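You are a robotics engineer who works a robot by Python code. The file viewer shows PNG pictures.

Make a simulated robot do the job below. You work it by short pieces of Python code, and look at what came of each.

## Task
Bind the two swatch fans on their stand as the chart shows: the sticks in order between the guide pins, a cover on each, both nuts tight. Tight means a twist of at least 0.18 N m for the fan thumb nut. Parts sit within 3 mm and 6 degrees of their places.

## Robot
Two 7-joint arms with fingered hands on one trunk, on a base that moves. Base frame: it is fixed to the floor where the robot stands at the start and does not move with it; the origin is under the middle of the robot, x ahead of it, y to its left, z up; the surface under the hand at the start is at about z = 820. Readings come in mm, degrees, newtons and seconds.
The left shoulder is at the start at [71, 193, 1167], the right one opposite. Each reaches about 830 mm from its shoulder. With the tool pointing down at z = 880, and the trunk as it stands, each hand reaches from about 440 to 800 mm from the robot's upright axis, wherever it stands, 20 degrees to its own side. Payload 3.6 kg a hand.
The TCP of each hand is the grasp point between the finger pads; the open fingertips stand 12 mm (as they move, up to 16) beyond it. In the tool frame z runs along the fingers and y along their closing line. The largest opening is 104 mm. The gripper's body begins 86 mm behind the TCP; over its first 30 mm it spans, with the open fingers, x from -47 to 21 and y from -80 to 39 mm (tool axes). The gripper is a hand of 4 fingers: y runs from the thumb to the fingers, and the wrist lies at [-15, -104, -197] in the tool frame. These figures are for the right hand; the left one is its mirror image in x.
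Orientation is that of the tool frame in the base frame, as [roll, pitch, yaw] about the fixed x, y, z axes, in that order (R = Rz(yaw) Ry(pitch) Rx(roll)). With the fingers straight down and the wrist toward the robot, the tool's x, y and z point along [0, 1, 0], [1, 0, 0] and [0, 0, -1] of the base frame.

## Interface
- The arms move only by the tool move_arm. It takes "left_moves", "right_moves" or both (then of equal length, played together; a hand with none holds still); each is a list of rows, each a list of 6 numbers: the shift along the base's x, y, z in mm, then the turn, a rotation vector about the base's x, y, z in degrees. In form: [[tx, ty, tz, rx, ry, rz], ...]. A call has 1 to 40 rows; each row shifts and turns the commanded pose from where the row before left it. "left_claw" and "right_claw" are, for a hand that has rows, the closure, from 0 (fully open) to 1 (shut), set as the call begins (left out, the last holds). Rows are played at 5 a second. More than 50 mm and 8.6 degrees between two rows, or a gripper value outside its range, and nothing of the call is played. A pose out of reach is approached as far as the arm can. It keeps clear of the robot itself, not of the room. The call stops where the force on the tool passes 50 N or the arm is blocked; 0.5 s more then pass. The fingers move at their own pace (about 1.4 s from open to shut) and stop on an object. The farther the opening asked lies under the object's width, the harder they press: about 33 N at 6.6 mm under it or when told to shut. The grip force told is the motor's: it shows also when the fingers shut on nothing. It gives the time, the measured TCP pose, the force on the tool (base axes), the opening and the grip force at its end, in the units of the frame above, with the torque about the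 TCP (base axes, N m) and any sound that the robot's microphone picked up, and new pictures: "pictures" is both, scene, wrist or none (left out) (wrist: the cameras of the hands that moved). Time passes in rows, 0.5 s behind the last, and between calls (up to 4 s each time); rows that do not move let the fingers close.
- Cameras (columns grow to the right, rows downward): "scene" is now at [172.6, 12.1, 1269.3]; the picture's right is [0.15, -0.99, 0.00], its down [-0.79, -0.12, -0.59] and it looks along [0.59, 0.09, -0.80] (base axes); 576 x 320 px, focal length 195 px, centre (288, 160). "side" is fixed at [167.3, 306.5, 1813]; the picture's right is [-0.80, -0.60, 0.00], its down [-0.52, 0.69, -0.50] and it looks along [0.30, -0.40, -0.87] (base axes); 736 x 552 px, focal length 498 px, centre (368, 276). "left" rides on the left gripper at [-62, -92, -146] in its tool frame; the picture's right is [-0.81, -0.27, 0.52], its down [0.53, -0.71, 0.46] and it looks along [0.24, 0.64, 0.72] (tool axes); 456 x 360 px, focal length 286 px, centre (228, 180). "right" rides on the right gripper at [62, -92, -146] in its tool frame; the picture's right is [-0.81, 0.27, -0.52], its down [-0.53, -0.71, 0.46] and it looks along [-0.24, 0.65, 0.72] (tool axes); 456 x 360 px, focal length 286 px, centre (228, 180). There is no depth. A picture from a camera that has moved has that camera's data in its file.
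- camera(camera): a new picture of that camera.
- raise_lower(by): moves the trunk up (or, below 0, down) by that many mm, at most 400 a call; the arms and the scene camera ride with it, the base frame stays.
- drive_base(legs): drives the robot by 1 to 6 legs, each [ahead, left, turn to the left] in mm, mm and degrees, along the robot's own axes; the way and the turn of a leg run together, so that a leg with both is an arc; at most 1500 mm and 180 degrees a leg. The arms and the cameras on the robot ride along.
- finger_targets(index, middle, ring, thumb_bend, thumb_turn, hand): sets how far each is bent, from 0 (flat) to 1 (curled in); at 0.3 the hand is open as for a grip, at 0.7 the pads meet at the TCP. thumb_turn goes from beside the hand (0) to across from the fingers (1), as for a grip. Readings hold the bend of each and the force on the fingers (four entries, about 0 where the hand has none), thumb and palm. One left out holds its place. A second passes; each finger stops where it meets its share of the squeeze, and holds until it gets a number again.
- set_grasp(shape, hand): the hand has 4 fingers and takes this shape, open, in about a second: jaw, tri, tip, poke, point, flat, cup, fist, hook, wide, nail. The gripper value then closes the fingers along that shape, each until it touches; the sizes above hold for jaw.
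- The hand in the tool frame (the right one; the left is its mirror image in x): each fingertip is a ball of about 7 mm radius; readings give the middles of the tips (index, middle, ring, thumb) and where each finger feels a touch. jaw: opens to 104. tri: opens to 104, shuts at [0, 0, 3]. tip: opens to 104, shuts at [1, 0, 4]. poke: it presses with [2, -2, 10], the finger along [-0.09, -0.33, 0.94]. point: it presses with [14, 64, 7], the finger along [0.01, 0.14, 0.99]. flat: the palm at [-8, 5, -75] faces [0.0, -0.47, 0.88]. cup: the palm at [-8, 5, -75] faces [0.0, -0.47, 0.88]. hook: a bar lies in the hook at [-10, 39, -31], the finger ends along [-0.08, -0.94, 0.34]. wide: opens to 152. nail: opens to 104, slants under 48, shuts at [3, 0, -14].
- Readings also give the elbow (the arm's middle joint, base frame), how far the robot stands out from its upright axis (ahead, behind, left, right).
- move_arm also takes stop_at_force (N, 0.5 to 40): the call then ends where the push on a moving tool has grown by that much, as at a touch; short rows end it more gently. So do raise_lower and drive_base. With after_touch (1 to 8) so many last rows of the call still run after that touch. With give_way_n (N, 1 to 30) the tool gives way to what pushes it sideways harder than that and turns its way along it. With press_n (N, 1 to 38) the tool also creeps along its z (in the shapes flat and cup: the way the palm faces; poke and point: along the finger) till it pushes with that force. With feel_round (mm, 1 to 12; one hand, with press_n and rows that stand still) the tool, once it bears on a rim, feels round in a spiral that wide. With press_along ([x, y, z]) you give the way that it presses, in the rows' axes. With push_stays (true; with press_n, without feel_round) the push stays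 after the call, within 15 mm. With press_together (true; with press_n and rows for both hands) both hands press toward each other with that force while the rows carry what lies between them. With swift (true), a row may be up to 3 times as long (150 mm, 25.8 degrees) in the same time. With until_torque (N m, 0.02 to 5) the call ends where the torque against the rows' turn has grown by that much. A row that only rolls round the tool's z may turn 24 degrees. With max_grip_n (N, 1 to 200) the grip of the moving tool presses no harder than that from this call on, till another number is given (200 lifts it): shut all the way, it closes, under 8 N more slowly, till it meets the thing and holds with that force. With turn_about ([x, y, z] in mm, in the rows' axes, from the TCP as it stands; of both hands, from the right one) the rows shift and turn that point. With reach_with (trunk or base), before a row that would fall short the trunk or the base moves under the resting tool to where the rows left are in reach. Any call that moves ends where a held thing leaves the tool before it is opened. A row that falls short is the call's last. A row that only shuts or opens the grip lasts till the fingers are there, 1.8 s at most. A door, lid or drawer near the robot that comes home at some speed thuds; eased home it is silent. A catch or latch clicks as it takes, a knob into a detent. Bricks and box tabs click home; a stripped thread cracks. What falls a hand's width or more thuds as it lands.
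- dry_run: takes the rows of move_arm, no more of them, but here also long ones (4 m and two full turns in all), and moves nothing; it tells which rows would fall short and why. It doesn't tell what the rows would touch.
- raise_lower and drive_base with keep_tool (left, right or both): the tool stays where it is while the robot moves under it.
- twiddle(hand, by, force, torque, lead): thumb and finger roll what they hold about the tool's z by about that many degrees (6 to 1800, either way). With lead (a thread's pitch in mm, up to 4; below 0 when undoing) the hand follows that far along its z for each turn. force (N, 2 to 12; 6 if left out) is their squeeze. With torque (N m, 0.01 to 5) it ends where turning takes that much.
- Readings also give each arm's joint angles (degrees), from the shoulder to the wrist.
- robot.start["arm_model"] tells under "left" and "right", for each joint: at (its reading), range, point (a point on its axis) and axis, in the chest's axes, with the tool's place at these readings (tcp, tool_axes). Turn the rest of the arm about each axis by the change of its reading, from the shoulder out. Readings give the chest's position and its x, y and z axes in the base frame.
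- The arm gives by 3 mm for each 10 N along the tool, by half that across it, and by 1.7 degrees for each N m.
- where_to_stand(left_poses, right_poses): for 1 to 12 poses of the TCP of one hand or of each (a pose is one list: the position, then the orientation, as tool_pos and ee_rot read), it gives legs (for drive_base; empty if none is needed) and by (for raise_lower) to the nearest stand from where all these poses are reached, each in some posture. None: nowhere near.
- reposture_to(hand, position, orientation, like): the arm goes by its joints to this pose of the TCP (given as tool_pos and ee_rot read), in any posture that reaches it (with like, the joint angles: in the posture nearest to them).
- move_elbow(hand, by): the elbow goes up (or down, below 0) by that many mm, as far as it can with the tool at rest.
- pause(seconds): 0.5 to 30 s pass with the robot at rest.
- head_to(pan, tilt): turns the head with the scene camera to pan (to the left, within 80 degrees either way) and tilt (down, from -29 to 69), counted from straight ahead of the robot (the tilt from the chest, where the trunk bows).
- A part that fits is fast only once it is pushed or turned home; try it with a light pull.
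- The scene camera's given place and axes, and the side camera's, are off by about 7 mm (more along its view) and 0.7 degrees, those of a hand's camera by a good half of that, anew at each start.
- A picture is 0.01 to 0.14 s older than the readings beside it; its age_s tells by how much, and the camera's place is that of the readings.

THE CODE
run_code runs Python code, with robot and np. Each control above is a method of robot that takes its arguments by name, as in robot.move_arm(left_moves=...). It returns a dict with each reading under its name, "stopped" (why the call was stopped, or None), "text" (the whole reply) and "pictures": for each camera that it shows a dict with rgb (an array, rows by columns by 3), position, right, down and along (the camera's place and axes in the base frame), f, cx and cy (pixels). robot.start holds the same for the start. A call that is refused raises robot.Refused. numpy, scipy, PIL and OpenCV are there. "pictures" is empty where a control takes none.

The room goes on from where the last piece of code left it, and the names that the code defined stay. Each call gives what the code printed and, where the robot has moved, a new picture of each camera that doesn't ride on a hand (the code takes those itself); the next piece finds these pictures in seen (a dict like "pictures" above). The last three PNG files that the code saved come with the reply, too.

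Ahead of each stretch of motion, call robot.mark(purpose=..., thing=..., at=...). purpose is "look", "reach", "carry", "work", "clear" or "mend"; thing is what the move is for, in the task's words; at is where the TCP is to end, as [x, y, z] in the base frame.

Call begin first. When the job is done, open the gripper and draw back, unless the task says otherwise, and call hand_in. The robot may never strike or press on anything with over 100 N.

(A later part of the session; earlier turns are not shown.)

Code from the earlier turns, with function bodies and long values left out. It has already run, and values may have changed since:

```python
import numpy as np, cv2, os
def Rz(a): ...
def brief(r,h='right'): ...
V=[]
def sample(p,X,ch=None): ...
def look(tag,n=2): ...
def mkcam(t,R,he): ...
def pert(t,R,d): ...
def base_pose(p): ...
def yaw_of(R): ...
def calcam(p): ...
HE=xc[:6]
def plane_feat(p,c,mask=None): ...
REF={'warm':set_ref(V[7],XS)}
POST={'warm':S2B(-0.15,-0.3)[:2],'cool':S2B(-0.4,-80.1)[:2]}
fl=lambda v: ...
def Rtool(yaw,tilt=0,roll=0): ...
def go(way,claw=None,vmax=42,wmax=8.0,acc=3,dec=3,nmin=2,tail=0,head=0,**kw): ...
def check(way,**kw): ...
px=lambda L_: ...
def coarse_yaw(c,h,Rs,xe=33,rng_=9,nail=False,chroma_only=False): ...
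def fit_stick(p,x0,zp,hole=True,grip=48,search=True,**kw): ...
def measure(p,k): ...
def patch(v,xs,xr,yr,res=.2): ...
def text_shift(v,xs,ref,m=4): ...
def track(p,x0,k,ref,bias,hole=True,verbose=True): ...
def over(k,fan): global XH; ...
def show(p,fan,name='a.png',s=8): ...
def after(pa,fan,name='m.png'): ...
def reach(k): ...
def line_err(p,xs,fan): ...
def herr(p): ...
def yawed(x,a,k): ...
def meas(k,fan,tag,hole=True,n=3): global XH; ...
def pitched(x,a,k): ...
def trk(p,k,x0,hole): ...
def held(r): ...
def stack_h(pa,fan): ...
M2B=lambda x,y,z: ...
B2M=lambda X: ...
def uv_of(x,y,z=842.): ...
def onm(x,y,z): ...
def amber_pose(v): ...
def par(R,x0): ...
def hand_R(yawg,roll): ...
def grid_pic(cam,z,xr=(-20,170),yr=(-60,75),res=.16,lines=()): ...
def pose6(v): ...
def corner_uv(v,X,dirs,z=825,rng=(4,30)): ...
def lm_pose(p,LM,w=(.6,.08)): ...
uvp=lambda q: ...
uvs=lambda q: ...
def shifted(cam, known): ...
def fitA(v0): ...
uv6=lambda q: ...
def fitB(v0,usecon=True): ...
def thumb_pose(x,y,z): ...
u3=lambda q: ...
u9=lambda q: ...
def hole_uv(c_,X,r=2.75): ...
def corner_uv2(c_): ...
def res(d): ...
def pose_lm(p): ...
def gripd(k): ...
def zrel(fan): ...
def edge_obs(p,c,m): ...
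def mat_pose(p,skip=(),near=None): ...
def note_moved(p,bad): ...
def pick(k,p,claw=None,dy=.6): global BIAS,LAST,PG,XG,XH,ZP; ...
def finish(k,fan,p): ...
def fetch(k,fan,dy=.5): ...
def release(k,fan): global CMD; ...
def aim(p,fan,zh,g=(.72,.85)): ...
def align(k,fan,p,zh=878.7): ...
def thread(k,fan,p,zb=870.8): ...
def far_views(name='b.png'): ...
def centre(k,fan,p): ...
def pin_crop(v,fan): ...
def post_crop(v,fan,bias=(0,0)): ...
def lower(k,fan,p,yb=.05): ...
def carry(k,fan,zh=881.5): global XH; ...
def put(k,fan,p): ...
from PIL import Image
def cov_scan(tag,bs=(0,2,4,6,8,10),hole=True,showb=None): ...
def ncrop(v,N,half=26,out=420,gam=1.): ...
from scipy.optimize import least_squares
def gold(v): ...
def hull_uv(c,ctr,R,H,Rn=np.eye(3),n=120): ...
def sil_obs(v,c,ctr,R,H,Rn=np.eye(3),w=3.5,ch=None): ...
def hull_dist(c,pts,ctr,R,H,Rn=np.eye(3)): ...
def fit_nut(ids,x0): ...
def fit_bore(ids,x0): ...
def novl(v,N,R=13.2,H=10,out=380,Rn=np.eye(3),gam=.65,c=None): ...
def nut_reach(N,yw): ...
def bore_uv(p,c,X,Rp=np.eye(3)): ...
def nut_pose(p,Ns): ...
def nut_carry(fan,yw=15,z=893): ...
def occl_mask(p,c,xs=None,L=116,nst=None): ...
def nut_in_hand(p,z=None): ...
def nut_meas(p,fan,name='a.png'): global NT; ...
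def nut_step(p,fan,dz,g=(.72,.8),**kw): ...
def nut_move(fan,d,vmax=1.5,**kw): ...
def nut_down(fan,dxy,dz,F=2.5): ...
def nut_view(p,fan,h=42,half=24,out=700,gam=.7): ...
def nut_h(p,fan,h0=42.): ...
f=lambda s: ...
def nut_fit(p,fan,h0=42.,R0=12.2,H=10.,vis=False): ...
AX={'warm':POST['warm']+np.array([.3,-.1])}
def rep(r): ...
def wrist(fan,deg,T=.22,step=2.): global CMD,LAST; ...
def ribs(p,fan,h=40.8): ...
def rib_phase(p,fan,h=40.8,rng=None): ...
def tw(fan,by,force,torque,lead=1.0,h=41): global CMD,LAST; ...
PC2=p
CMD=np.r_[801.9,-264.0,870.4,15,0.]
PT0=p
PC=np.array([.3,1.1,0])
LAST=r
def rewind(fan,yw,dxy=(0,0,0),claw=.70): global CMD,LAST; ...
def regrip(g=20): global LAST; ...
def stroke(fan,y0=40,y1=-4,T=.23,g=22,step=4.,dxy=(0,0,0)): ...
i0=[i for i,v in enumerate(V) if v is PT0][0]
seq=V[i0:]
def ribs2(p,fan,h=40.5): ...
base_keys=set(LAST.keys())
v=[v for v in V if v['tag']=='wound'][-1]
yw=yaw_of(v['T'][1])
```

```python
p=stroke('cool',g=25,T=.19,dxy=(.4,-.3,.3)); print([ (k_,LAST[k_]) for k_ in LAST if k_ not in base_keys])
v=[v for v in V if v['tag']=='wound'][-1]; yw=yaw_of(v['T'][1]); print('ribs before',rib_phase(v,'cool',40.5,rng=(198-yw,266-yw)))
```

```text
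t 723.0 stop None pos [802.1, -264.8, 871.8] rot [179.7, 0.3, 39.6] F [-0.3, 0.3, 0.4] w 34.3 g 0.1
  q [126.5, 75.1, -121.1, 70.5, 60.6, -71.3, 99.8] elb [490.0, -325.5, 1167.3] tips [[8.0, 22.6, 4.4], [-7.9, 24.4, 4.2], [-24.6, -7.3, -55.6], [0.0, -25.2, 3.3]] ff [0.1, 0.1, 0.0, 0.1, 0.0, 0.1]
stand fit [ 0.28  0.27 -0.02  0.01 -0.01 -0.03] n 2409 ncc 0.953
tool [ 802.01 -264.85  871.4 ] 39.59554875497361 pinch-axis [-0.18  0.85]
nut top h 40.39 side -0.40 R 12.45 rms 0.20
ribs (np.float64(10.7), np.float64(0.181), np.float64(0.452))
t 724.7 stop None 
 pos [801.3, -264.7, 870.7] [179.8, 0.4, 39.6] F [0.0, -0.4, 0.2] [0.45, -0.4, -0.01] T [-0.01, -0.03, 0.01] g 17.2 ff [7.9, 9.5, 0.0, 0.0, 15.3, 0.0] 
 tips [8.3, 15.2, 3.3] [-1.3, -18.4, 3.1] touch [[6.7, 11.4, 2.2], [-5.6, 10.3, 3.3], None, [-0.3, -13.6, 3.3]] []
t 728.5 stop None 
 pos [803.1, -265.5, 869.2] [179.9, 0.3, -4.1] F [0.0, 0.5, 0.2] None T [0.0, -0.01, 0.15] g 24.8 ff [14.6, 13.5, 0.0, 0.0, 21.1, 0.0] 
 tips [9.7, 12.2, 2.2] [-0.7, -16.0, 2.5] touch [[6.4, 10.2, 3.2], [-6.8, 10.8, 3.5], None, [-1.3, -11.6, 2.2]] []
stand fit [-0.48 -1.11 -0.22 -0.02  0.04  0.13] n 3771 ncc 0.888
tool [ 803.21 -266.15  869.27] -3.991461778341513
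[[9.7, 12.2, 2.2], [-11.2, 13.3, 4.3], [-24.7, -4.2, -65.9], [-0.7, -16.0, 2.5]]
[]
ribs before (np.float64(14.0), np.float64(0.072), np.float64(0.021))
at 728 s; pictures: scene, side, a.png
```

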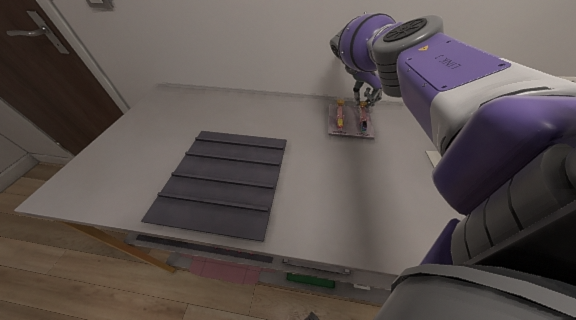

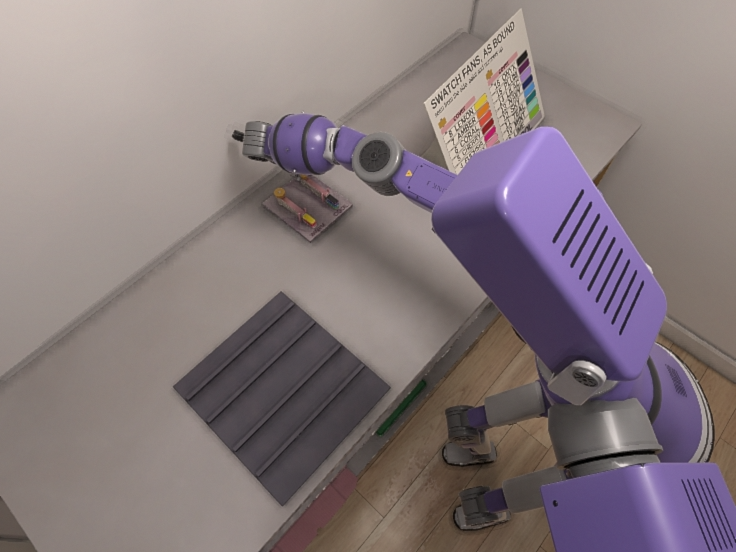

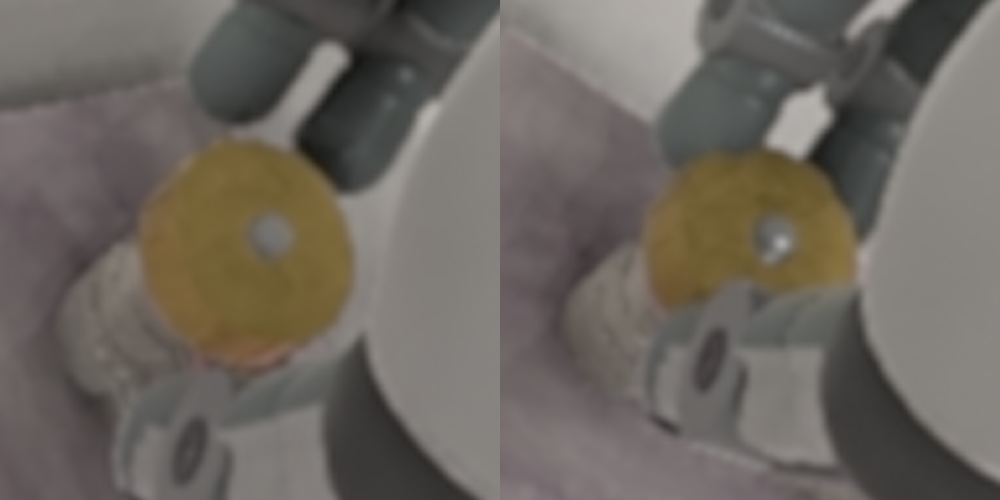

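```python
def more(fan,n,T=.22,y0=40,y1=-4):
    for i in range(n):
        t,R=V[-1]['T']; dz=np.clip(870.0-t[2],-.5,.6)*.6
        p=stroke(fan,y0,y1,g=25,T=T,dxy=(0,0,dz)); ex=[(k_,LAST[k_]) for k_ in LAST if k_ not in base_keys]
        v=[v for v in V if v['tag']=='wound'][-1]; yw=yaw_of(v['T'][1]); print('ribs before',rib_phase(v,fan,40.5,rng=(198-yw,266-yw)),ex,'\n')
        if LAST['stopped'] or LAST['right_wrist_torque'][2]>.2 or LAST['right_wrist_torque'][2]<.09 or abs(yaw_of(p['T'][1])-LAST['right_ee_rot'][2])>.6 or np.linalg.norm(LAST['right_ft_force'])>4: break
    return p
p=more('cool',2)
```

```text
t 731.6 stop None pos [802.1, -264.5, 870.4] rot [180.0, 0.3, 39.9] F [-0.2, 0.1, -0.2] w 33.2 g 0.1
  q [123.9, 74.7, -119.4, 69.4, 60.8, -70.6, 99.4] elb [487.2, -323.9, 1169.5] tips [[9.1, 24.0, 3.8], [-9.2, 23.6, 3.8], [-24.7, -6.2, -55.1], [-0.5, -24.3, 3.2]] ff [0.0, 0.1, 0.0, 0.1, 0.0, 0.0]
stand fit [ 0.33 -1.14  0.71 -0.01 -0.03 -0.03] n 2364 ncc 0.949
tool [ 802.89 -265.07  871.3 ] 39.86302189974501 pinch-axis [0.7  0.64]
nut top h 39.99 side -0.49 R 12.31 rms 0.39
ribs (np.float64(18.9), np.float64(0.144), np.float64(0.12))
t 733.8 stop None 
 pos [802.1, -264.3, 869.9] [-180.0, 0.4, 39.8] F [0.4, 2.7, 0.3] [0.03, 0.35, 0.2] T [-0.02, -0.02, 0.04] g 25.3 ff [11.7, 11.1, 0.1, 0.0, 23.2, 0.1] 
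 tips [9.3, 13.5, 4.5] [-0.5, -16.9, 2.1] touch [[5.4, 12.1, 3.6], [-5.9, 11.0, 2.9], None, [-0.9, -11.3, 1.8]] []
t 737.7 stop None 
 pos [802.5, -263.6, 870.8] [179.8, 0.3, -4.2] F [-2.5, -2.2, 0.3] None T [0.01, -0.02, 0.18] g 25.0 ff [18.0, 13.6, 0.0, 0.1, 22.5, 0.0] 
 tips [8.8, 14.6, 3.6] [-0.5, -16.9, 2.1] touch [[6.1, 11.7, 3.9], [-8.1, 10.8, 3.9], None, [-0.5, -11.8, 2.1]] []
stand fit [ 0.12 -1.47 -0.78 -0.02  0.08  0.39] n 3816 ncc 0.886
tool [ 802.97 -265.91  869.86] -3.8144675525650444
[[8.8, 14.6, 3.6], [-10.1, 15.3, 2.9], [-24.8, -4.1, -65.4], [-0.5, -16.9, 2.1]]
ribs before (np.float64(17.6), np.float64(0.067), np.float64(0.057)) [] 

t 740.8 stop None pos [800.2, -265.2, 872.0] rot [179.9, 0.6, 40.0] F [-0.6, -0.1, 0.5] w 33.9 g 0.0
  q [124.0, 75.1, -118.6, 69.9, 60.3, -71.2, 99.1] elb [484.6, -329.4, 1168.0] tips [[9.1, 23.6, 4.5], [-8.8, 23.7, 3.4], [-25.5, -6.7, -56.1], [-0.3, -24.4, 3.1]] ff [0.1, 0.0, 0.0, 0.0, 0.0, 0.0]
stand fit [ 0.91  0.44 -0.11 -0.03 -0.01  0.15] n 2460 ncc 0.937
tool [ 802.15 -264.7   871.99] 40.11703629476907 pinch-axis [-0.03  1.01]
nut top h 40.05 side -0.48 R 12.48 rms 0.14
ribs (np.float64(20.1), np.float64(0.034), np.float64(0.33))
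t 742.5 stop None 
 pos [801.8, -264.1, 871.7] [179.8, 0.5, 39.9] F [1.1, 1.8, 0.3] [-0.43, 0.46, 0.09] T [-0.01, 0.0, 0.05] g 24.9 ff [10.1, 9.1, 0.0, 0.0, 21.8, 0.0] 
 tips [9.1, 15.5, 4.4] [-1.3, -14.7, 1.9] touch [[6.1, 11.9, 4.1], [-8.4, 10.6, 3.2], None, [-0.8, -10.5, 2.5]] []
t 746.7 stop None 
 pos [802.1, -264.6, 871.5] [-179.9, 0.3, -3.7] F [-4.6, 0.4, -0.7] None T [-0.03, 0.01, 0.28] g 25.1 ff [15.6, 11.2, 0.0, 0.1, 27.0, 0.0] 
 tips [8.2, 15.5, 2.2] [-2.7, -15.8, 1.8] touch [[6.9, 10.9, 2.6], [-6.9, 10.7, 2.4], None, [-1.0, -12.3, 2.2]] []
stand fit [-0.56 -0.34 -0.64  0.02  0.08  0.38] n 3883 ncc 0.848
tool [ 801.67 -265.47  871.28] -3.2841033738115253
[[8.2, 15.5, 2.2], [-9.3, 15.2, 3.3], [-25.2, -3.8, -65.7], [-2.7, -15.8, 1.8]]
ribs before (np.float64(2.3), np.float64(0.091), np.float64(0.038)) []
at 747 s; pictures: scene, side, a.png
```

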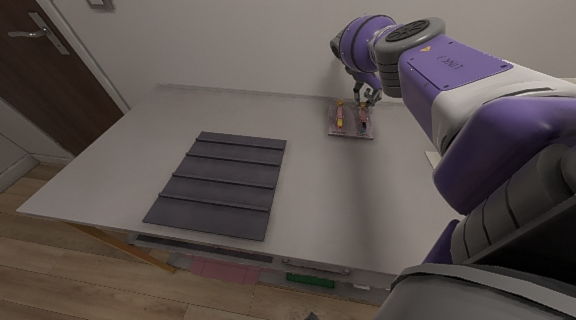

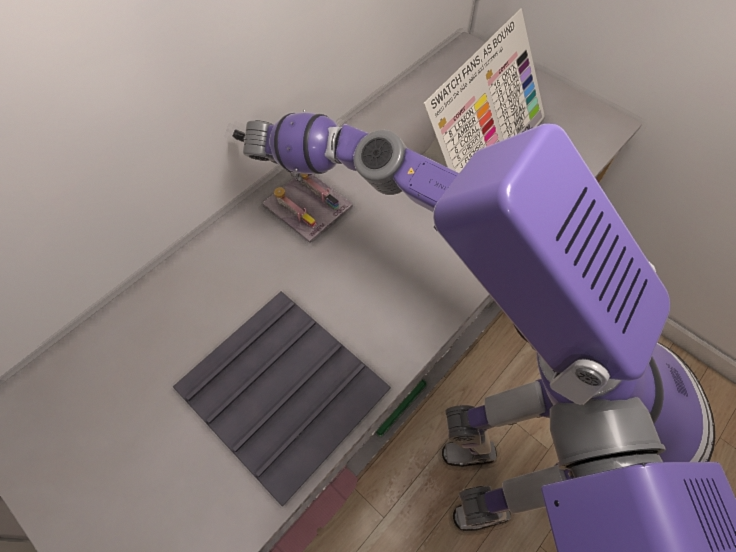

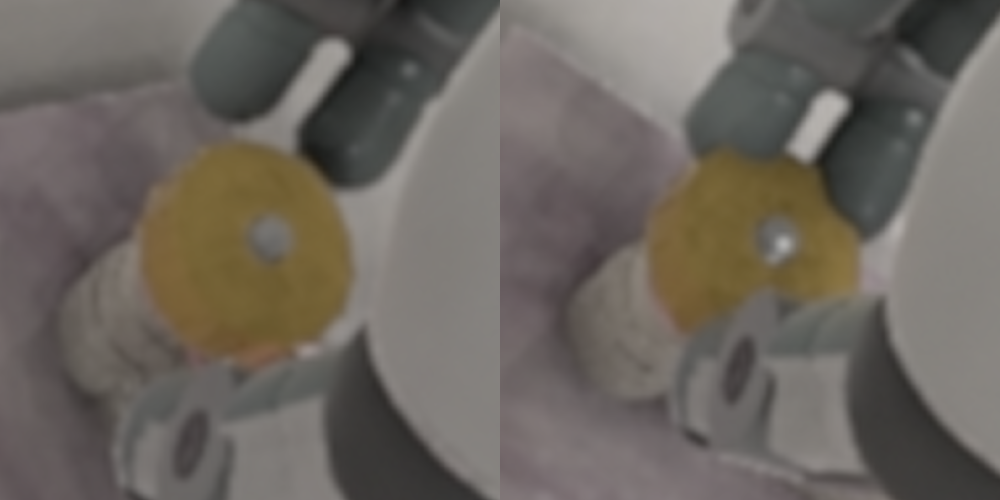

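```python
def stand_pose(p,ref,xs,L=116,verbose=True):
    t0,R0=base_pose(p); c=mkcam(t0,R0,HE); D,ok=plane_feat(p,c,occl_mask(p,c,xs,L)); ok=ok&ref['ok']
    gy,gx=np.gradient(ref['D'],axis=(0,1)); g=np.hypot(gx,gy); sel=ok[...,None]&(g>0.35); sel[1::2]=False; sel[:,1::2]=False
    def res(d):
        D=plane_feat(p,mkcam(*pert(t0,R0,d),HE)); e=(D-ref['D'])[sel]/3
        return np.r_[np.sign(e)*np.sqrt(np.log1p((e*2)**2))/2,d[:3]/[2,2,.5],d[3:]/[.08,.08,1.]]
    def jac(d):
        hs=[.15,.15,.15,.03,.03,.03]; return np.stack([(res(d+np.eye(6)[i]*hs[i])-res(d-np.eye(6)[i]*hs[i]))/(2*hs[i]) for i in range(6)],1)
    ss=[least_squares(res,np.array([0,-1,0,0,0,a]),jac=jac,max_nfev=20,xtol=1e-3,x_scale=[1,1,1,.2,.2,.2]) for a in (0,1.,2.5)]; d=min(ss,key=lambda s:s.cost).x
    p['T']=pert(t0,R0,d); p['cal']=dict(p,**mkcam(*p['T'],HE)); p['d']=d
    D=plane_feat(p,p['cal']); ncc=np.corrcoef(D[sel],ref['D'][sel])[0,1]
    if verbose: print('stand fit',d,'n',sel.sum(),'ncc %.3f'%ncc)
    return ncc
stand_pose(p,REF['cool'],None); print(p['T'][0],CMD)
CMD=np.r_[802.3,-263.6,870.6,-4,0.]
hv=np.r_[AX['warm']+[.3,1.5],888]-Rtool(40)@PC
way=[[802.3,-263.6,880,-2,0],[803.5,-250,893,8,0],[809,-200,895,33,0],[*hv,40,0]]; o=check(way,vmax=25); print(min(x[1] for x in o))
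robot.mark(purpose='reach',thing='fan thumb nut',at=fl([hv[0],hv[1],870.3]))
r=go(way,claw=.62,head=2,vmax=25,acc=3,dec=3,tail=1); brief(r)
p=look('tri_warm',8); calcam(p); stand_pose(p,REF['warm'],None); t,R=p['T']; print('tool',t,yaw_of(R),'pinch-axis',(t+R@PC)[:2]-AX['warm']); nut_fit(p,'warm',41)
Image.fromarray(cv2.resize(np.clip(p['f32']*1.3,0,255).astype(np.uint8),None,fx=2.2,fy=2.2,interpolation=cv2.INTER_CUBIC)).save('m.png')
```

```text
stand fit [-0.63 -0.23 -0.58 -0.   -0.01  0.88] n 3883 ncc 0.922
[ 801.6  -265.37  871.34] [ 802.68 -263.82  871.23   -3.7     0.  ]
196.0700268879778
t 750.7 stop None pos [809.0, -186.7, 889.2] rot [-180.0, 0.4, 40.1] F [-0.3, 0.8, 0.2] w 41.3 g 0.1
  q [122.2, 65.0, -115.6, 65.8, 62.8, -76.3, 102.3] elb [507.6, -275.0, 1175.1] tips [[8.5, 26.2, 4.4], [-8.6, 27.0, 3.1], [-24.7, -7.0, -55.0], [-0.2, -27.6, 4.1]] ff [0.1, 0.0, 0.0, 0.0, 0.0, 0.1]
stand fit [ 0.84 -0.63  0.36 -0.   -0.02 -0.26] n 2114 ncc 0.932
tool [ 810.58 -187.4   889.56] 39.79502138617059 pinch-axis [ 0.62 -1.42]
nut top h 40.41 side -0.02 R 12.46 rms 0.25
at 751 s; pictures: scene, side, m.png
```

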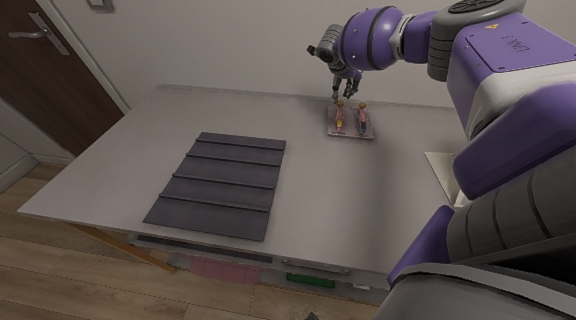

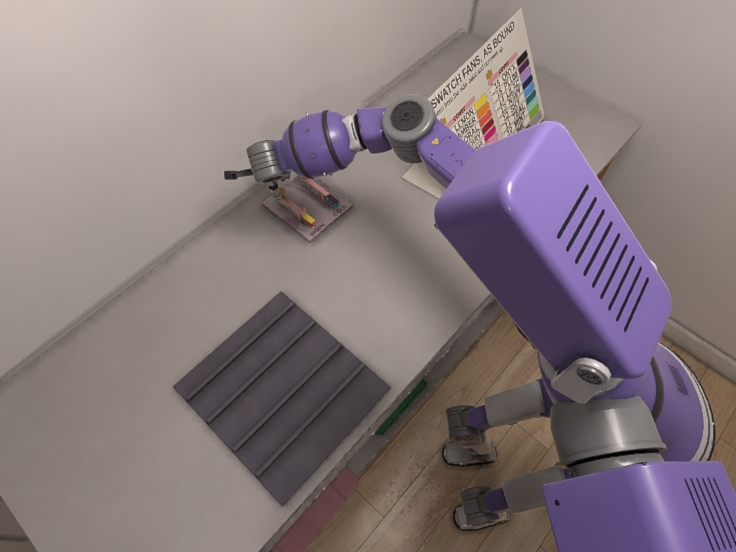

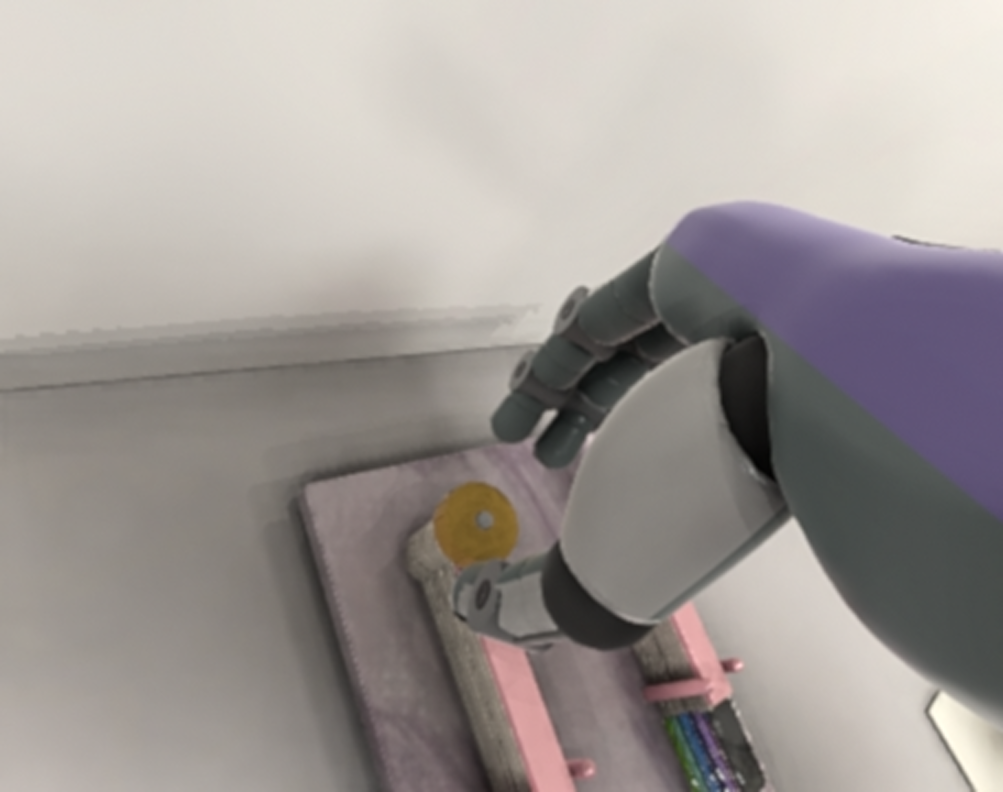

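```python
tgt=CMD+[-.5,1.1,-18.6,0,0]
r=go([tgt+[0,0,9,0,0],tgt],claw=.66,vmax=6,acc=2,dec=3,tail=1,stop_at_force=3); brief(r)
pw=look('wound',8); calcam(pw); stand_pose(pw,REF['warm'],None); t,R=pw['T']; e=(t+R@PC)[:2]-AX['warm']; print('tool',t,yaw_of(R),'pinch-axis',e); nut_fit(pw,'warm',41); print('ribs',rib_phase(pw,'warm',40.5,rng=(165,226)))
print(robot.dry_run(right_moves=[[0,0,0,0,0,-4]]*9)['text'].split('\n')[0][:200])
if not r['stopped'] and np.abs(e).max()<1.6 and 869<t[2]<872.2:
    robot.mark(purpose='work',thing='fan thumb nut',at=fl(CMD[:3]))
    regrip(25); p=wrist('warm',36,T=.22,step=4); print(LAST['right_fingertips'],[(k_,LAST[k_]) for k_ in LAST if k_ not in base_keys])
    Image.fromarray(np.hstack([nut_view(q_,'warm',40.5,out=500,half=30)[0] for q_ in (pw,p)])).save('a.png')
```

```text
t 752.1 stop None pos [810.1, -184.7, 870.2] rot [-179.8, 0.2, 39.9] F [-0.9, -0.5, 0.4] w 35.1 g 0.1
  q [119.4, 63.9, -115.4, 64.3, 62.9, -74.1, 103.6] elb [508.4, -271.1, 1166.9] tips [[8.2, 25.6, 4.2], [-8.7, 23.8, 3.1], [-24.7, -7.0, -55.0], [0.2, -25.1, 3.0]] ff [0.1, 0.0, 0.0, 0.1, 0.0, 0.0]
stand fit [ 0.01 -0.91  0.22  0.02 -0.01  0.52] n 1898 ncc 0.926
tool [ 809.89 -185.74  870.85] 40.376463364941124 pinch-axis [-0.06  0.25]
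nut top h 40.54 side -0.44 R 12.53 rms 0.20
ribs (np.float64(12.6), np.float64(0.074), np.float64(0.027))
every row is in reach
t 753.8 stop None 
 pos [810.0, -184.5, 870.7] [-179.9, 0.3, 39.7] F [-0.3, -2.3, 0.7] [0.21, -0.78, 0.08] T [-0.01, 0.03, -0.03] g 25.0 ff [11.7, 14.3, 0.0, 0.0, 21.2, 0.0] 
 tips [9.1, 14.5, 4.3] [0.6, -16.2, 2.4] touch [[7.1, 11.7, 4.3], [-6.3, 12.5, 3.3], None, [0.1, -11.7, 1.9]] []
t 757.5 stop None 
 pos [810.6, -185.0, 869.3] [180.0, 0.1, 4.2] F [-2.4, -1.8, 1.1] None T [-0.04, -0.04, 0.19] g 25.1 ff [19.3, 14.9, 0.0, 0.1, 24.1, 0.1] 
 tips [9.1, 14.5, 4.3] [-0.6, -15.9, 2.0] touch [[6.5, 10.8, 4.0], [-5.7, 12.0, 3.7], None, [0.0, -10.4, 2.3]] []
stand fit [ 0.23 -0.32  0.4   0.   -0.01  0.67] n 3736 ncc 0.894
tool [ 811.13 -185.44  870.14] 4.89010555209571
[[9.1, 14.5, 4.3], [-8.7, 16.4, 4.3], [-25.2, -4.8, -64.9], [-0.6, -15.9, 2.0]] []
at 757 s; pictures: scene, side, a.png
```

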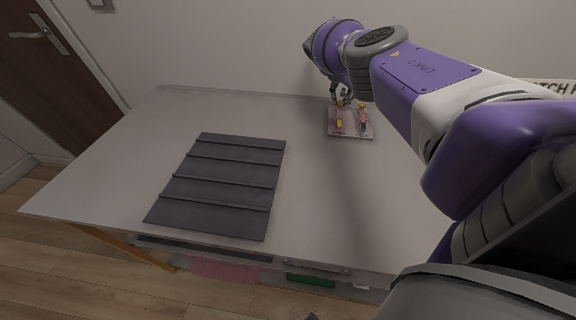

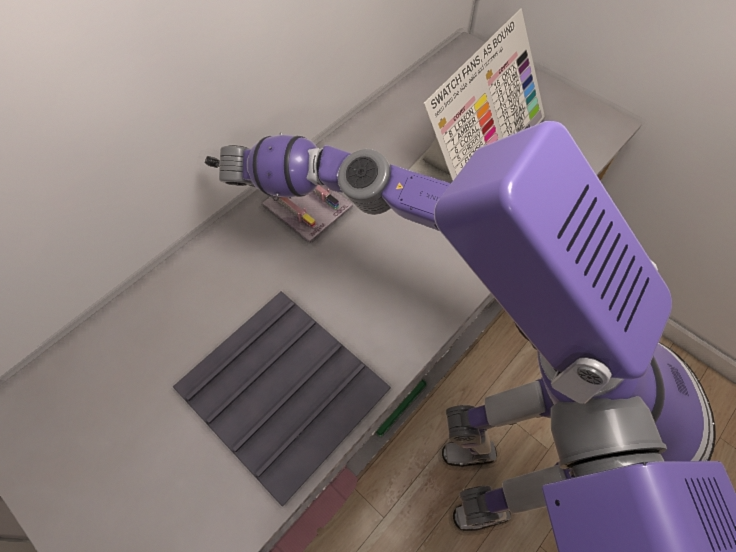

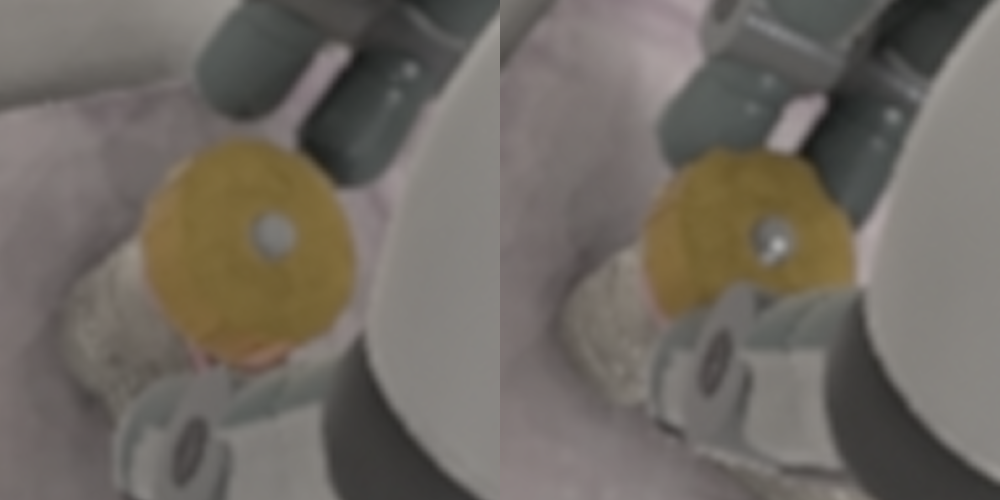

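```python
p=stroke('warm',40,4,T=.23,g=25); print([(k_,LAST[k_]) for k_ in LAST if k_ not in base_keys])
v=[v for v in V if v['tag']=='wound'][-1]; print('ribs before',rib_phase(v,'warm',40.5,rng=(165,226)))
```

```text
t 760.4 stop None pos [810.3, -183.4, 869.5] rot [179.8, 0.2, 39.9] F [-0.3, 1.4, 0.6] w 35.2 g 0.0
  q [119.2, 63.8, -115.1, 64.5, 62.4, -74.4, 104.0] elb [507.9, -268.3, 1164.3] tips [[8.4, 23.3, 3.9], [-8.6, 23.3, 4.3], [-25.5, -6.9, -56.0], [-0.7, -24.8, 3.1]] ff [0.1, 0.1, 0.0, 0.0, 0.0, 0.0]
stand fit [ 0.41 -0.77  0.3   0.01 -0.    0.61] n 1864 ncc 0.918
tool [ 810.6  -184.67  870.14] 40.4742958330433 pinch-axis [0.65 1.32]
nut top h 40.64 side -0.67 R 12.45 rms 0.24
ribs (np.float64(13.9), np.float64(0.07), np.float64(0.307))
t 761.9 stop None 
 pos [810.6, -183.1, 869.1] [179.7, 0.2, 39.9] F [3.0, -0.6, -0.1] [0.75, -0.4, 0.03] T [-0.04, -0.01, -0.05] g 23.2 ff [10.2, 12.4, 0.0, 0.0, 18.6, 0.1] 
 tips [8.5, 15.0, 4.5] [2.0, -15.2, 2.0] touch [[5.9, 11.1, 4.0], [-6.0, 13.4, 3.3], None, [-0.5, -11.1, 2.3]] []
t 765.3 stop None 
 pos [811.9, -183.1, 868.3] [179.8, 0.1, 4.0] F [6.2, 0.7, 0.6] None T [-0.02, -0.01, 0.23] g 25.5 ff [10.2, 13.2, 0.1, 0.1, 20.5, 0.1] 
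 tips [9.7, 11.5, 4.3] [-0.4, -14.8, 3.0] touch [[6.3, 8.1, 3.4], [-9.1, 12.9, 4.2], None, [-0.9, -9.9, 2.3]] []
stand fit [ 2.63 -0.95  0.69 -0.03 -0.03  0.42] n 3697 ncc 0.880
tool [ 814.86 -184.54  869.49] 4.447745407312225
[[9.7, 11.5, 4.3], [-10.9, 16.7, 4.7], [-24.7, -3.4, -65.4], [-0.4, -14.8, 3.0]]
[]
ribs before (np.float64(10.4), np.float64(0.096), np.float64(0.042))
at 765 s; pictures: scene, side, a.png
```

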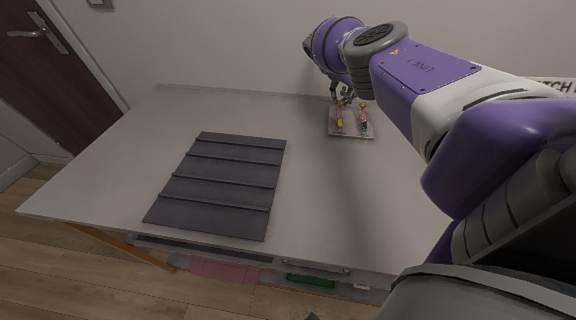

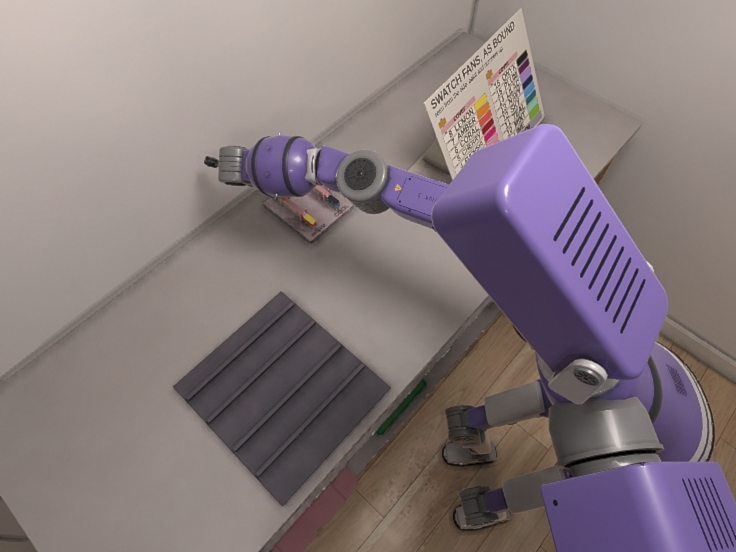

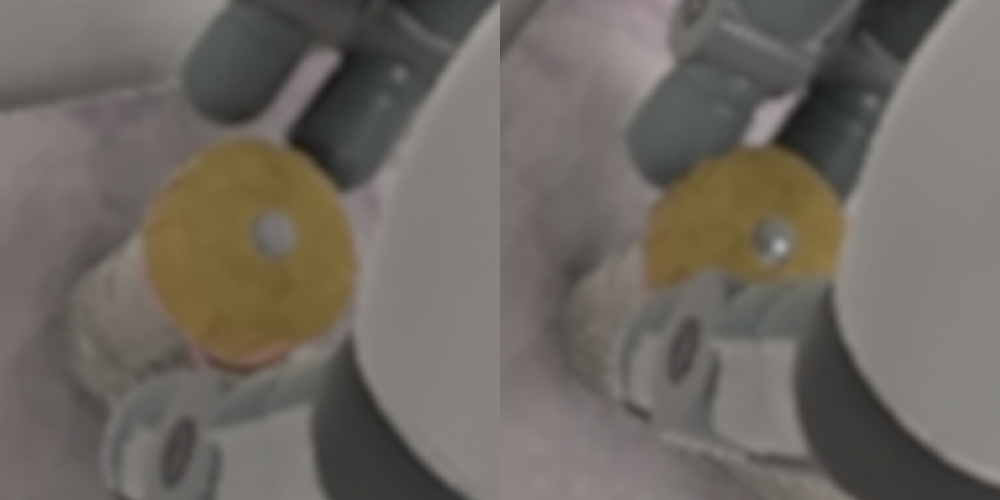

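```python
r=robot.pause(seconds=.5); LAST=r; rep(r)
r=robot.pause(seconds=.5); LAST=r; rep(r)
```

```text
t 765.8 stop None 
 pos [811.9, -183.1, 868.3] [179.8, 0.1, 4.0] F [6.2, -0.6, 0.0] [5.67, 0.15, 0.53] T [-0.08, -0.02, 0.18] g 25.2 ff [10.2, 13.4, 0.0, 0.1, 20.4, 0.0] 
 tips [9.7, 11.5, 4.3] [-0.4, -14.8, 3.0] touch [[6.0, 7.7, 3.0], [-8.4, 12.5, 3.9], None, [-1.4, -10.2, 2.4]] []
t 766.3 stop None 
 pos [811.7, -183.2, 868.3] [179.7, 0.1, 4.0] F [4.3, -0.7, -0.3] [5.61, 0.05, 0.16] T [-0.02, -0.03, 0.16] g 24.9 ff [11.0, 14.5, 0.1, 0.0, 21.0, 0.0] 
 tips [9.7, 11.5, 4.3] [0.3, -14.4, 2.1] touch [[5.8, 8.0, 3.4], [-7.8, 13.4, 3.7], None, [-0.9, -10.1, 2.1]] []
at 766 s; pictures: scene, side
```

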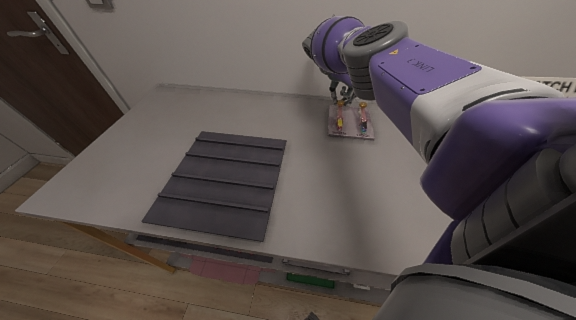

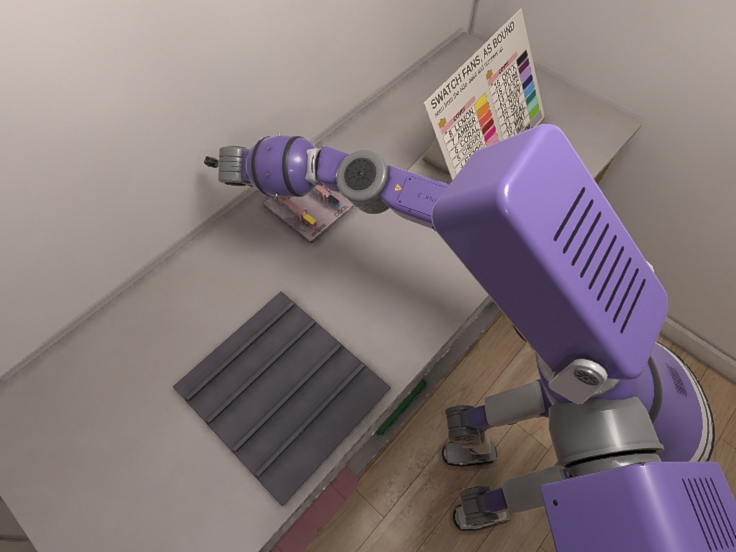

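```python
def tq(n=2):
    global LAST
    T=[LAST['right_wrist_torque'][2]]; st=LAST['stopped']
    for i in range(n): r=robot.pause(seconds=.5); T.append(r['right_wrist_torque'][2])
    print('torque',T,'mean %.3f'%np.mean(T),'F',r['right_mean force']); return np.mean(T)
p=stroke('warm',44,4,T=.24,g=25,dxy=(-2.4,-1.2,.6)); print([(k_,LAST[k_]) for k_ in LAST if k_ not in base_keys])
v=[v for v in V if v['tag']=='wound'][-1]; print('ribs before',rib_phase(v,'warm',40.5,rng=(161,222)))
tq()
```

```text
t 770.0 stop None pos [807.0, -185.9, 869.2] rot [180.0, 0.5, 43.9] F [0.6, -0.9, -0.5] w 32.4 g 0.0
  q [123.1, 65.9, -118.5, 68.1, 62.2, -72.6, 101.8] elb [504.3, -280.4, 1167.4] tips [[9.7, 23.7, 3.4], [-8.2, 23.8, 3.5], [-25.5, -7.0, -55.3], [0.0, -25.1, 2.7]] ff [0.0, 0.0, 0.1, 0.1, 0.0, 0.0]
stand fit [ 3.49 -0.21  0.51  0.01 -0.02  0.12] n 1916 ncc 0.905
tool [ 811.06 -186.    869.43] 44.00444411404678 pinch-axis [1.15 0.05]
nut top h 40.36 side -0.43 R 12.45 rms 0.54
ribs (np.float64(22.0), np.float64(0.124), np.float64(0.118))
t 771.3 stop None 
 pos [806.8, -185.4, 869.0] [180.0, 0.5, 43.9] F [-0.7, 0.2, -0.2] [0.12, 0.17, 0.39] T [0.03, -0.01, 0.08] g 17.4 ff [7.1, 8.4, 0.0, 0.0, 16.6, 0.0] 
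 tips [8.0, 14.1, 4.2] [0.6, -16.1, 3.2] touch [[6.2, 10.6, 4.2], [-5.7, 12.7, 4.3], None, [-0.4, -10.5, 3.3]] []
t 774.8 stop None 
 pos [808.8, -185.8, 869.5] [-179.9, 0.4, 4.1] F [0.6, -0.2, -0.4] None T [-0.04, -0.05, 0.26] g 25.1 ff [17.8, 12.6, 0.1, 0.0, 26.1, 0.0] 
 tips [10.2, 13.2, 4.1] [-2.1, -15.0, 3.0] touch [[6.9, 11.2, 3.6], [-7.6, 12.7, 4.6], None, [-1.3, -10.3, 2.6]] []
stand fit [ 2.84  1.27  0.25  0.02 -0.01  0.97] n 3877 ncc 0.888
tool [ 811.8  -184.3   869.96] 5.084145938593034
[[10.2, 13.2, 4.1], [-10.2, 16.4, 4.2], [-25.5, -3.3, -65.7], [-2.1, -15.0, 3.0]]
[]
ribs before (np.float64(14.1), np.float64(0.192), np.float64(0.247))
torque [0.26, 0.2, 0.28] mean 0.247 F [-1.29, -0.99, -0.04]
at 776 s; pictures: scene, side, a.png
```

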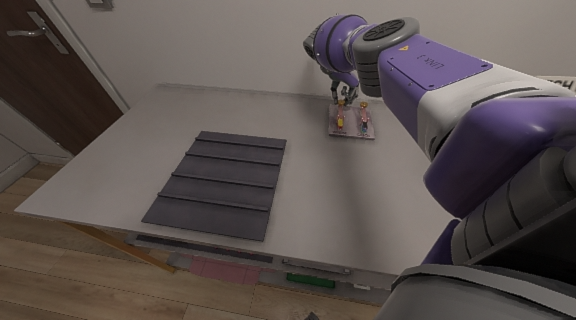

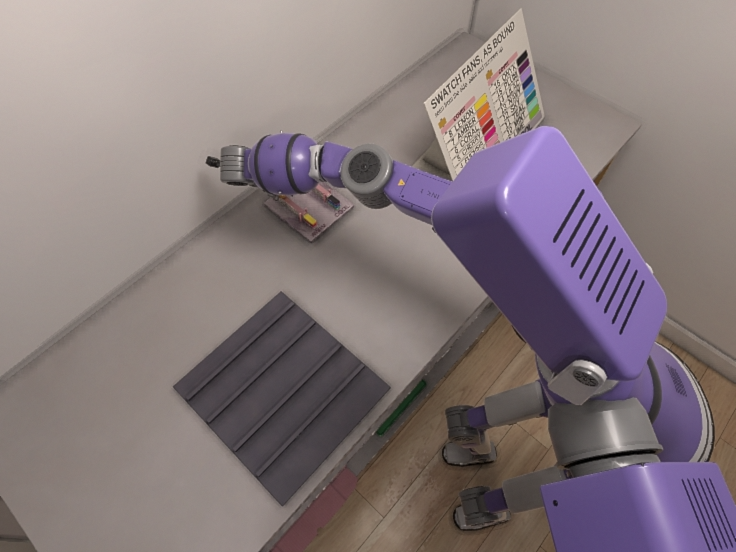

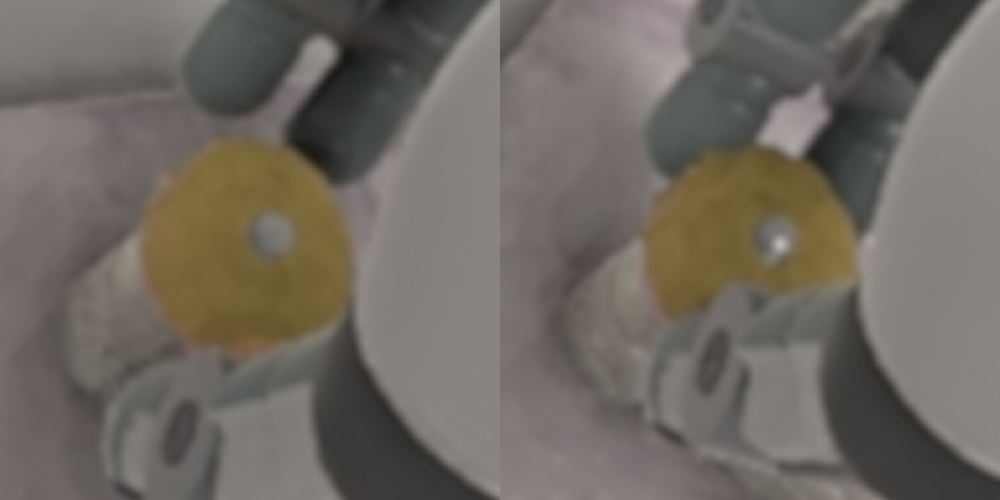

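```python
c0=CMD.copy(); dxy=Rz(-.4)[:2,:2]@(AX['cool']-AX['warm'])+(Rtool(4)@PC-Rtool(42)@PC)[:2]-[1.0,.8]
hv=np.r_[c0[:2]+dxy,c0[2]+18.5]; print(c0,hv)
way=[[c0[0],c0[1],c0[2]+10,6,0],[c0[0]+.15*dxy[0],c0[1]+.15*dxy[1],c0[2]+23,14,0],[c0[0]+.85*dxy[0],c0[1]+.85*dxy[1],c0[2]+25,36,0],[*hv,42,0]]; o=check(way,vmax=25); print(min(x[1] for x in o))
robot.mark(purpose='reach',thing='fan thumb nut',at=fl([hv[0],hv[1],870.3]))
r=go(way,claw=.62,head=2,vmax=25,acc=3,dec=3,tail=1); brief(r)
def stand_pose2(p,fan,sh=(3.3,-.3,0)):
    r_=dict(p['r']); p['r0']=p['r']; 
    global base_pose
    bp=base_pose
    base_pose=lambda q:(bp(q)[0]+np.array(sh)+[0,1,0],bp(q)[1])
    try: return stand_pose(p,REF[fan],None)
    finally: base_pose=bp
p=look('tri_cool',8); calcam(p); stand_pose2(p,'cool'); t,R=p['T']; e=(t+R@PC)[:2]-AX['cool']; print('tool',t,yaw_of(R),'pinch-axis',e); nut_fit(p,'cool',40.5)
Image.fromarray(cv2.resize(np.clip(p['f32']*1.3,0,255).astype(np.uint8),None,fx=2.2,fy=2.2,interpolation=cv2.INTER_CUBIC)).save('m.png')
```

```text
[ 807.35 -184.59  870.      4.1     0.  ] [ 797.45 -265.51  888.5 ]
150.7002892084776
t 779.0 stop None pos [797.6, -266.8, 889.2] rot [179.7, 0.3, 41.6] F [0.5, -0.4, -0.3] w 40.4 g 0.1
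  q [126.0, 77.9, -116.2, 73.6, 58.1, -73.9, 96.9] elb [480.2, -339.1, 1170.4] tips [[8.1, 26.3, 3.5], [-9.6, 26.7, 4.3], [-25.5, -7.0, -55.9], [-0.3, -28.3, 3.0]] ff [0.0, 0.0, 0.0, 0.0, 0.0, 0.0]
stand fit [ 1.6   1.65  0.09 -0.   -0.01  0.71] n 2780 ncc 0.949
tool [ 803.15 -264.22  889.11] 42.32529894681439 pinch-axis [0.99 1.53]
nut top h 40.38 side -0.17 R 12.07 rms 0.64
at 779 s; pictures: scene, side, m.png
```

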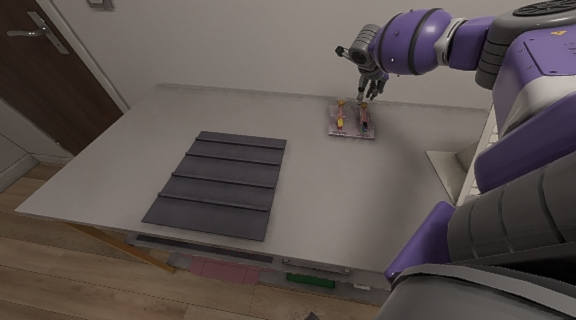

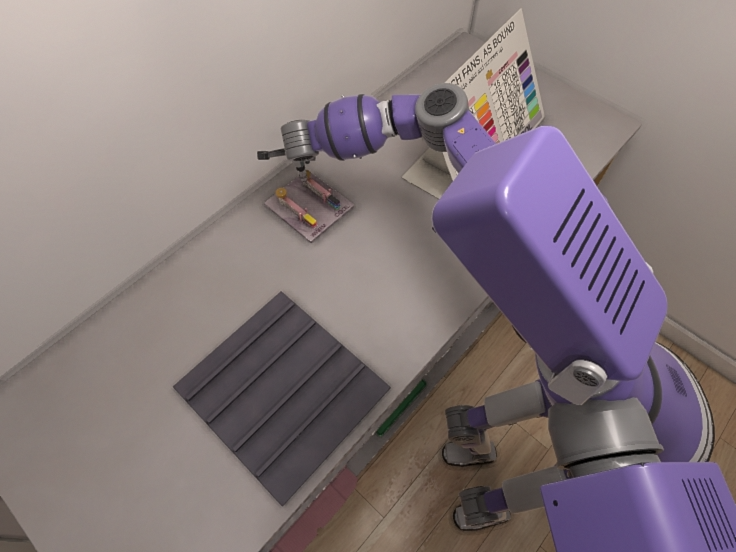

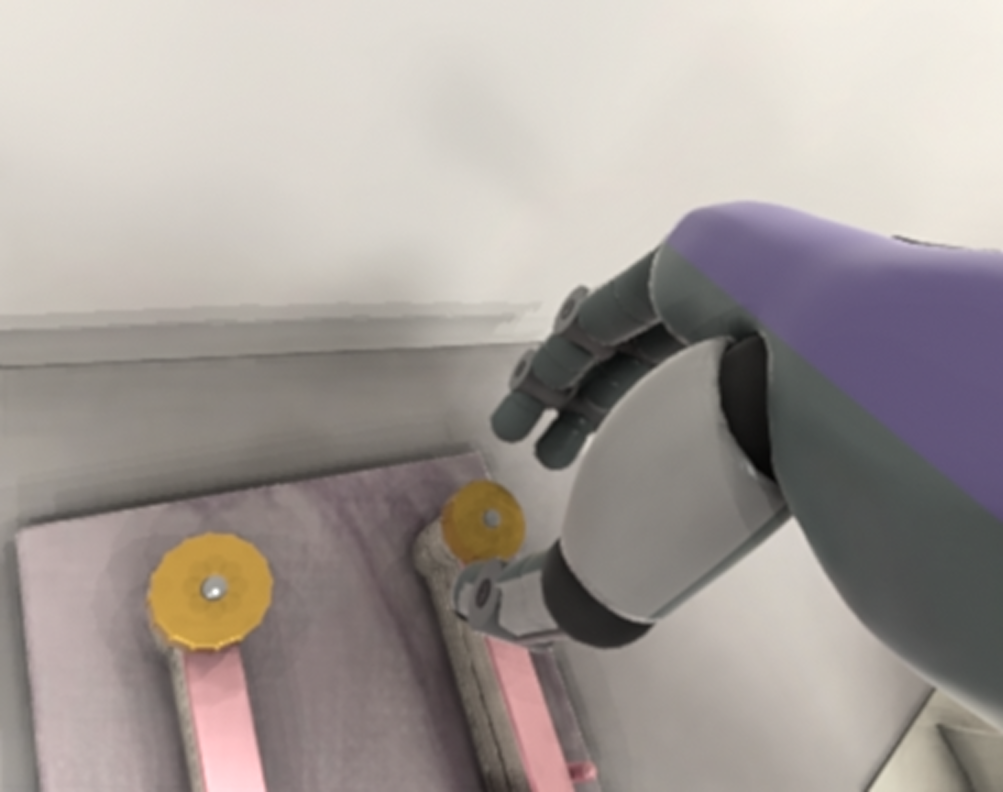

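```python
tgt=CMD+[-.9,-1.5,-18.6,0,0]
r=go([tgt+[0,0,9,0,0],tgt],claw=.66,vmax=6,acc=2,dec=3,tail=1,stop_at_force=3); brief(r)
pw=look('wound',8); calcam(pw); stand_pose2(pw,'cool',(4.8,1.2,0)); t,R=pw['T']; e=(t+R@PC)[:2]-AX['cool']; print('tool',t,yaw_of(R),'pinch-axis',e); print('ribs',rib_phase(pw,'cool',40.3,rng=(158,224)))
if not r['stopped'] and np.abs(e).max()<1.6 and 869<t[2]<872.2:
    robot.mark(purpose='work',thing='fan thumb nut',at=fl(CMD[:3]))
    regrip(25); R=Rtool(CMD[3])
    r=robot.move_arm(right_moves=[[0,0,0,0,0,-4]]*9+[[0]*6],until_torque=.24,turn_about=fl(R@PC)); LAST=r; rep(r); CMD=np.r_[CMD[:3],r['right_ee_rot'][2],0.]
    print([(k_,LAST[k_]) for k_ in LAST if k_ not in base_keys]); tq()
    p=look('tight',6); calcam(p); stand_pose2(p,'cool',(4.8,1.2,0)); print(p['T'][0])
    Image.fromarray(np.hstack([nut_view(q_,'cool',40.3,out=500,half=30)[0] for q_ in (pw,p)])).save('a.png')
```

```text
t 780.6 stop None pos [797.1, -266.0, 870.5] rot [179.7, 0.3, 41.5] F [0.0, -0.2, -0.4] w 35.6 g 0.1
  q [123.7, 76.7, -118.3, 72.3, 58.8, -70.6, 99.2] elb [479.9, -335.2, 1168.7] tips [[8.7, 25.0, 4.0], [-8.9, 24.7, 4.3], [-24.9, -6.6, -55.0], [-0.1, -24.1, 3.3]] ff [0.0, 0.0, 0.0, 0.0, 0.0, 0.0]
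stand fit [ 0.16 -1.29  0.07 -0.01 -0.01  1.04] n 2323 ncc 0.938
tool [ 802.08 -265.14  870.52] 42.531514863005725 pinch-axis [-0.08  0.61]
ribs (np.float64(19.2), np.float64(0.092), np.float64(0.034))
t 782.3 stop None 
 pos [796.9, -266.5, 870.4] [179.6, 0.3, 41.5] F [-0.6, -0.5, -0.6] [-0.25, -0.08, 0.01] T [-0.05, 0.01, -0.01] g 24.5 ff [10.7, 12.3, 0.0, 0.0, 22.5, 0.1] 
 tips [9.0, 15.3, 4.1] [-0.2, -16.8, 3.1] touch [[6.8, 11.9, 4.5], [-7.1, 11.5, 4.4], None, [-0.7, -12.0, 3.2]] []
t 785.9 stop stopped in row 9 (right hand): the torque grew by the amount asked; the commanded pose is now the measured one 
 pos [796.7, -268.3, 869.8] [179.7, 0.7, 10.6] F [-4.1, -1.1, 0.2] None T [0.01, 0.0, 0.12] g 25.3 ff [21.1, 22.7, 0.0, 0.0, 25.2, 0.1] 
 tips [9.0, 13.1, 3.4] [-0.3, -15.3, 2.0] touch [[5.5, 10.7, 2.4], [-5.5, 12.2, 4.3], None, [-0.9, -11.3, 2.7]] []
[('stopped in row 9 (right hand)', 'the torque grew by the amount asked; the commanded pose is now the measured one')]
torque [0.12, 0.16, 0.23] mean 0.170 F [-3.47, -1.15, -0.14]
stand fit [ 1.6   0.71  0.13 -0.01 -0.    1.84] n 3138 ncc 0.921
[ 803.45 -265.02  869.75]
at 787 s; pictures: scene, side, a.png
```

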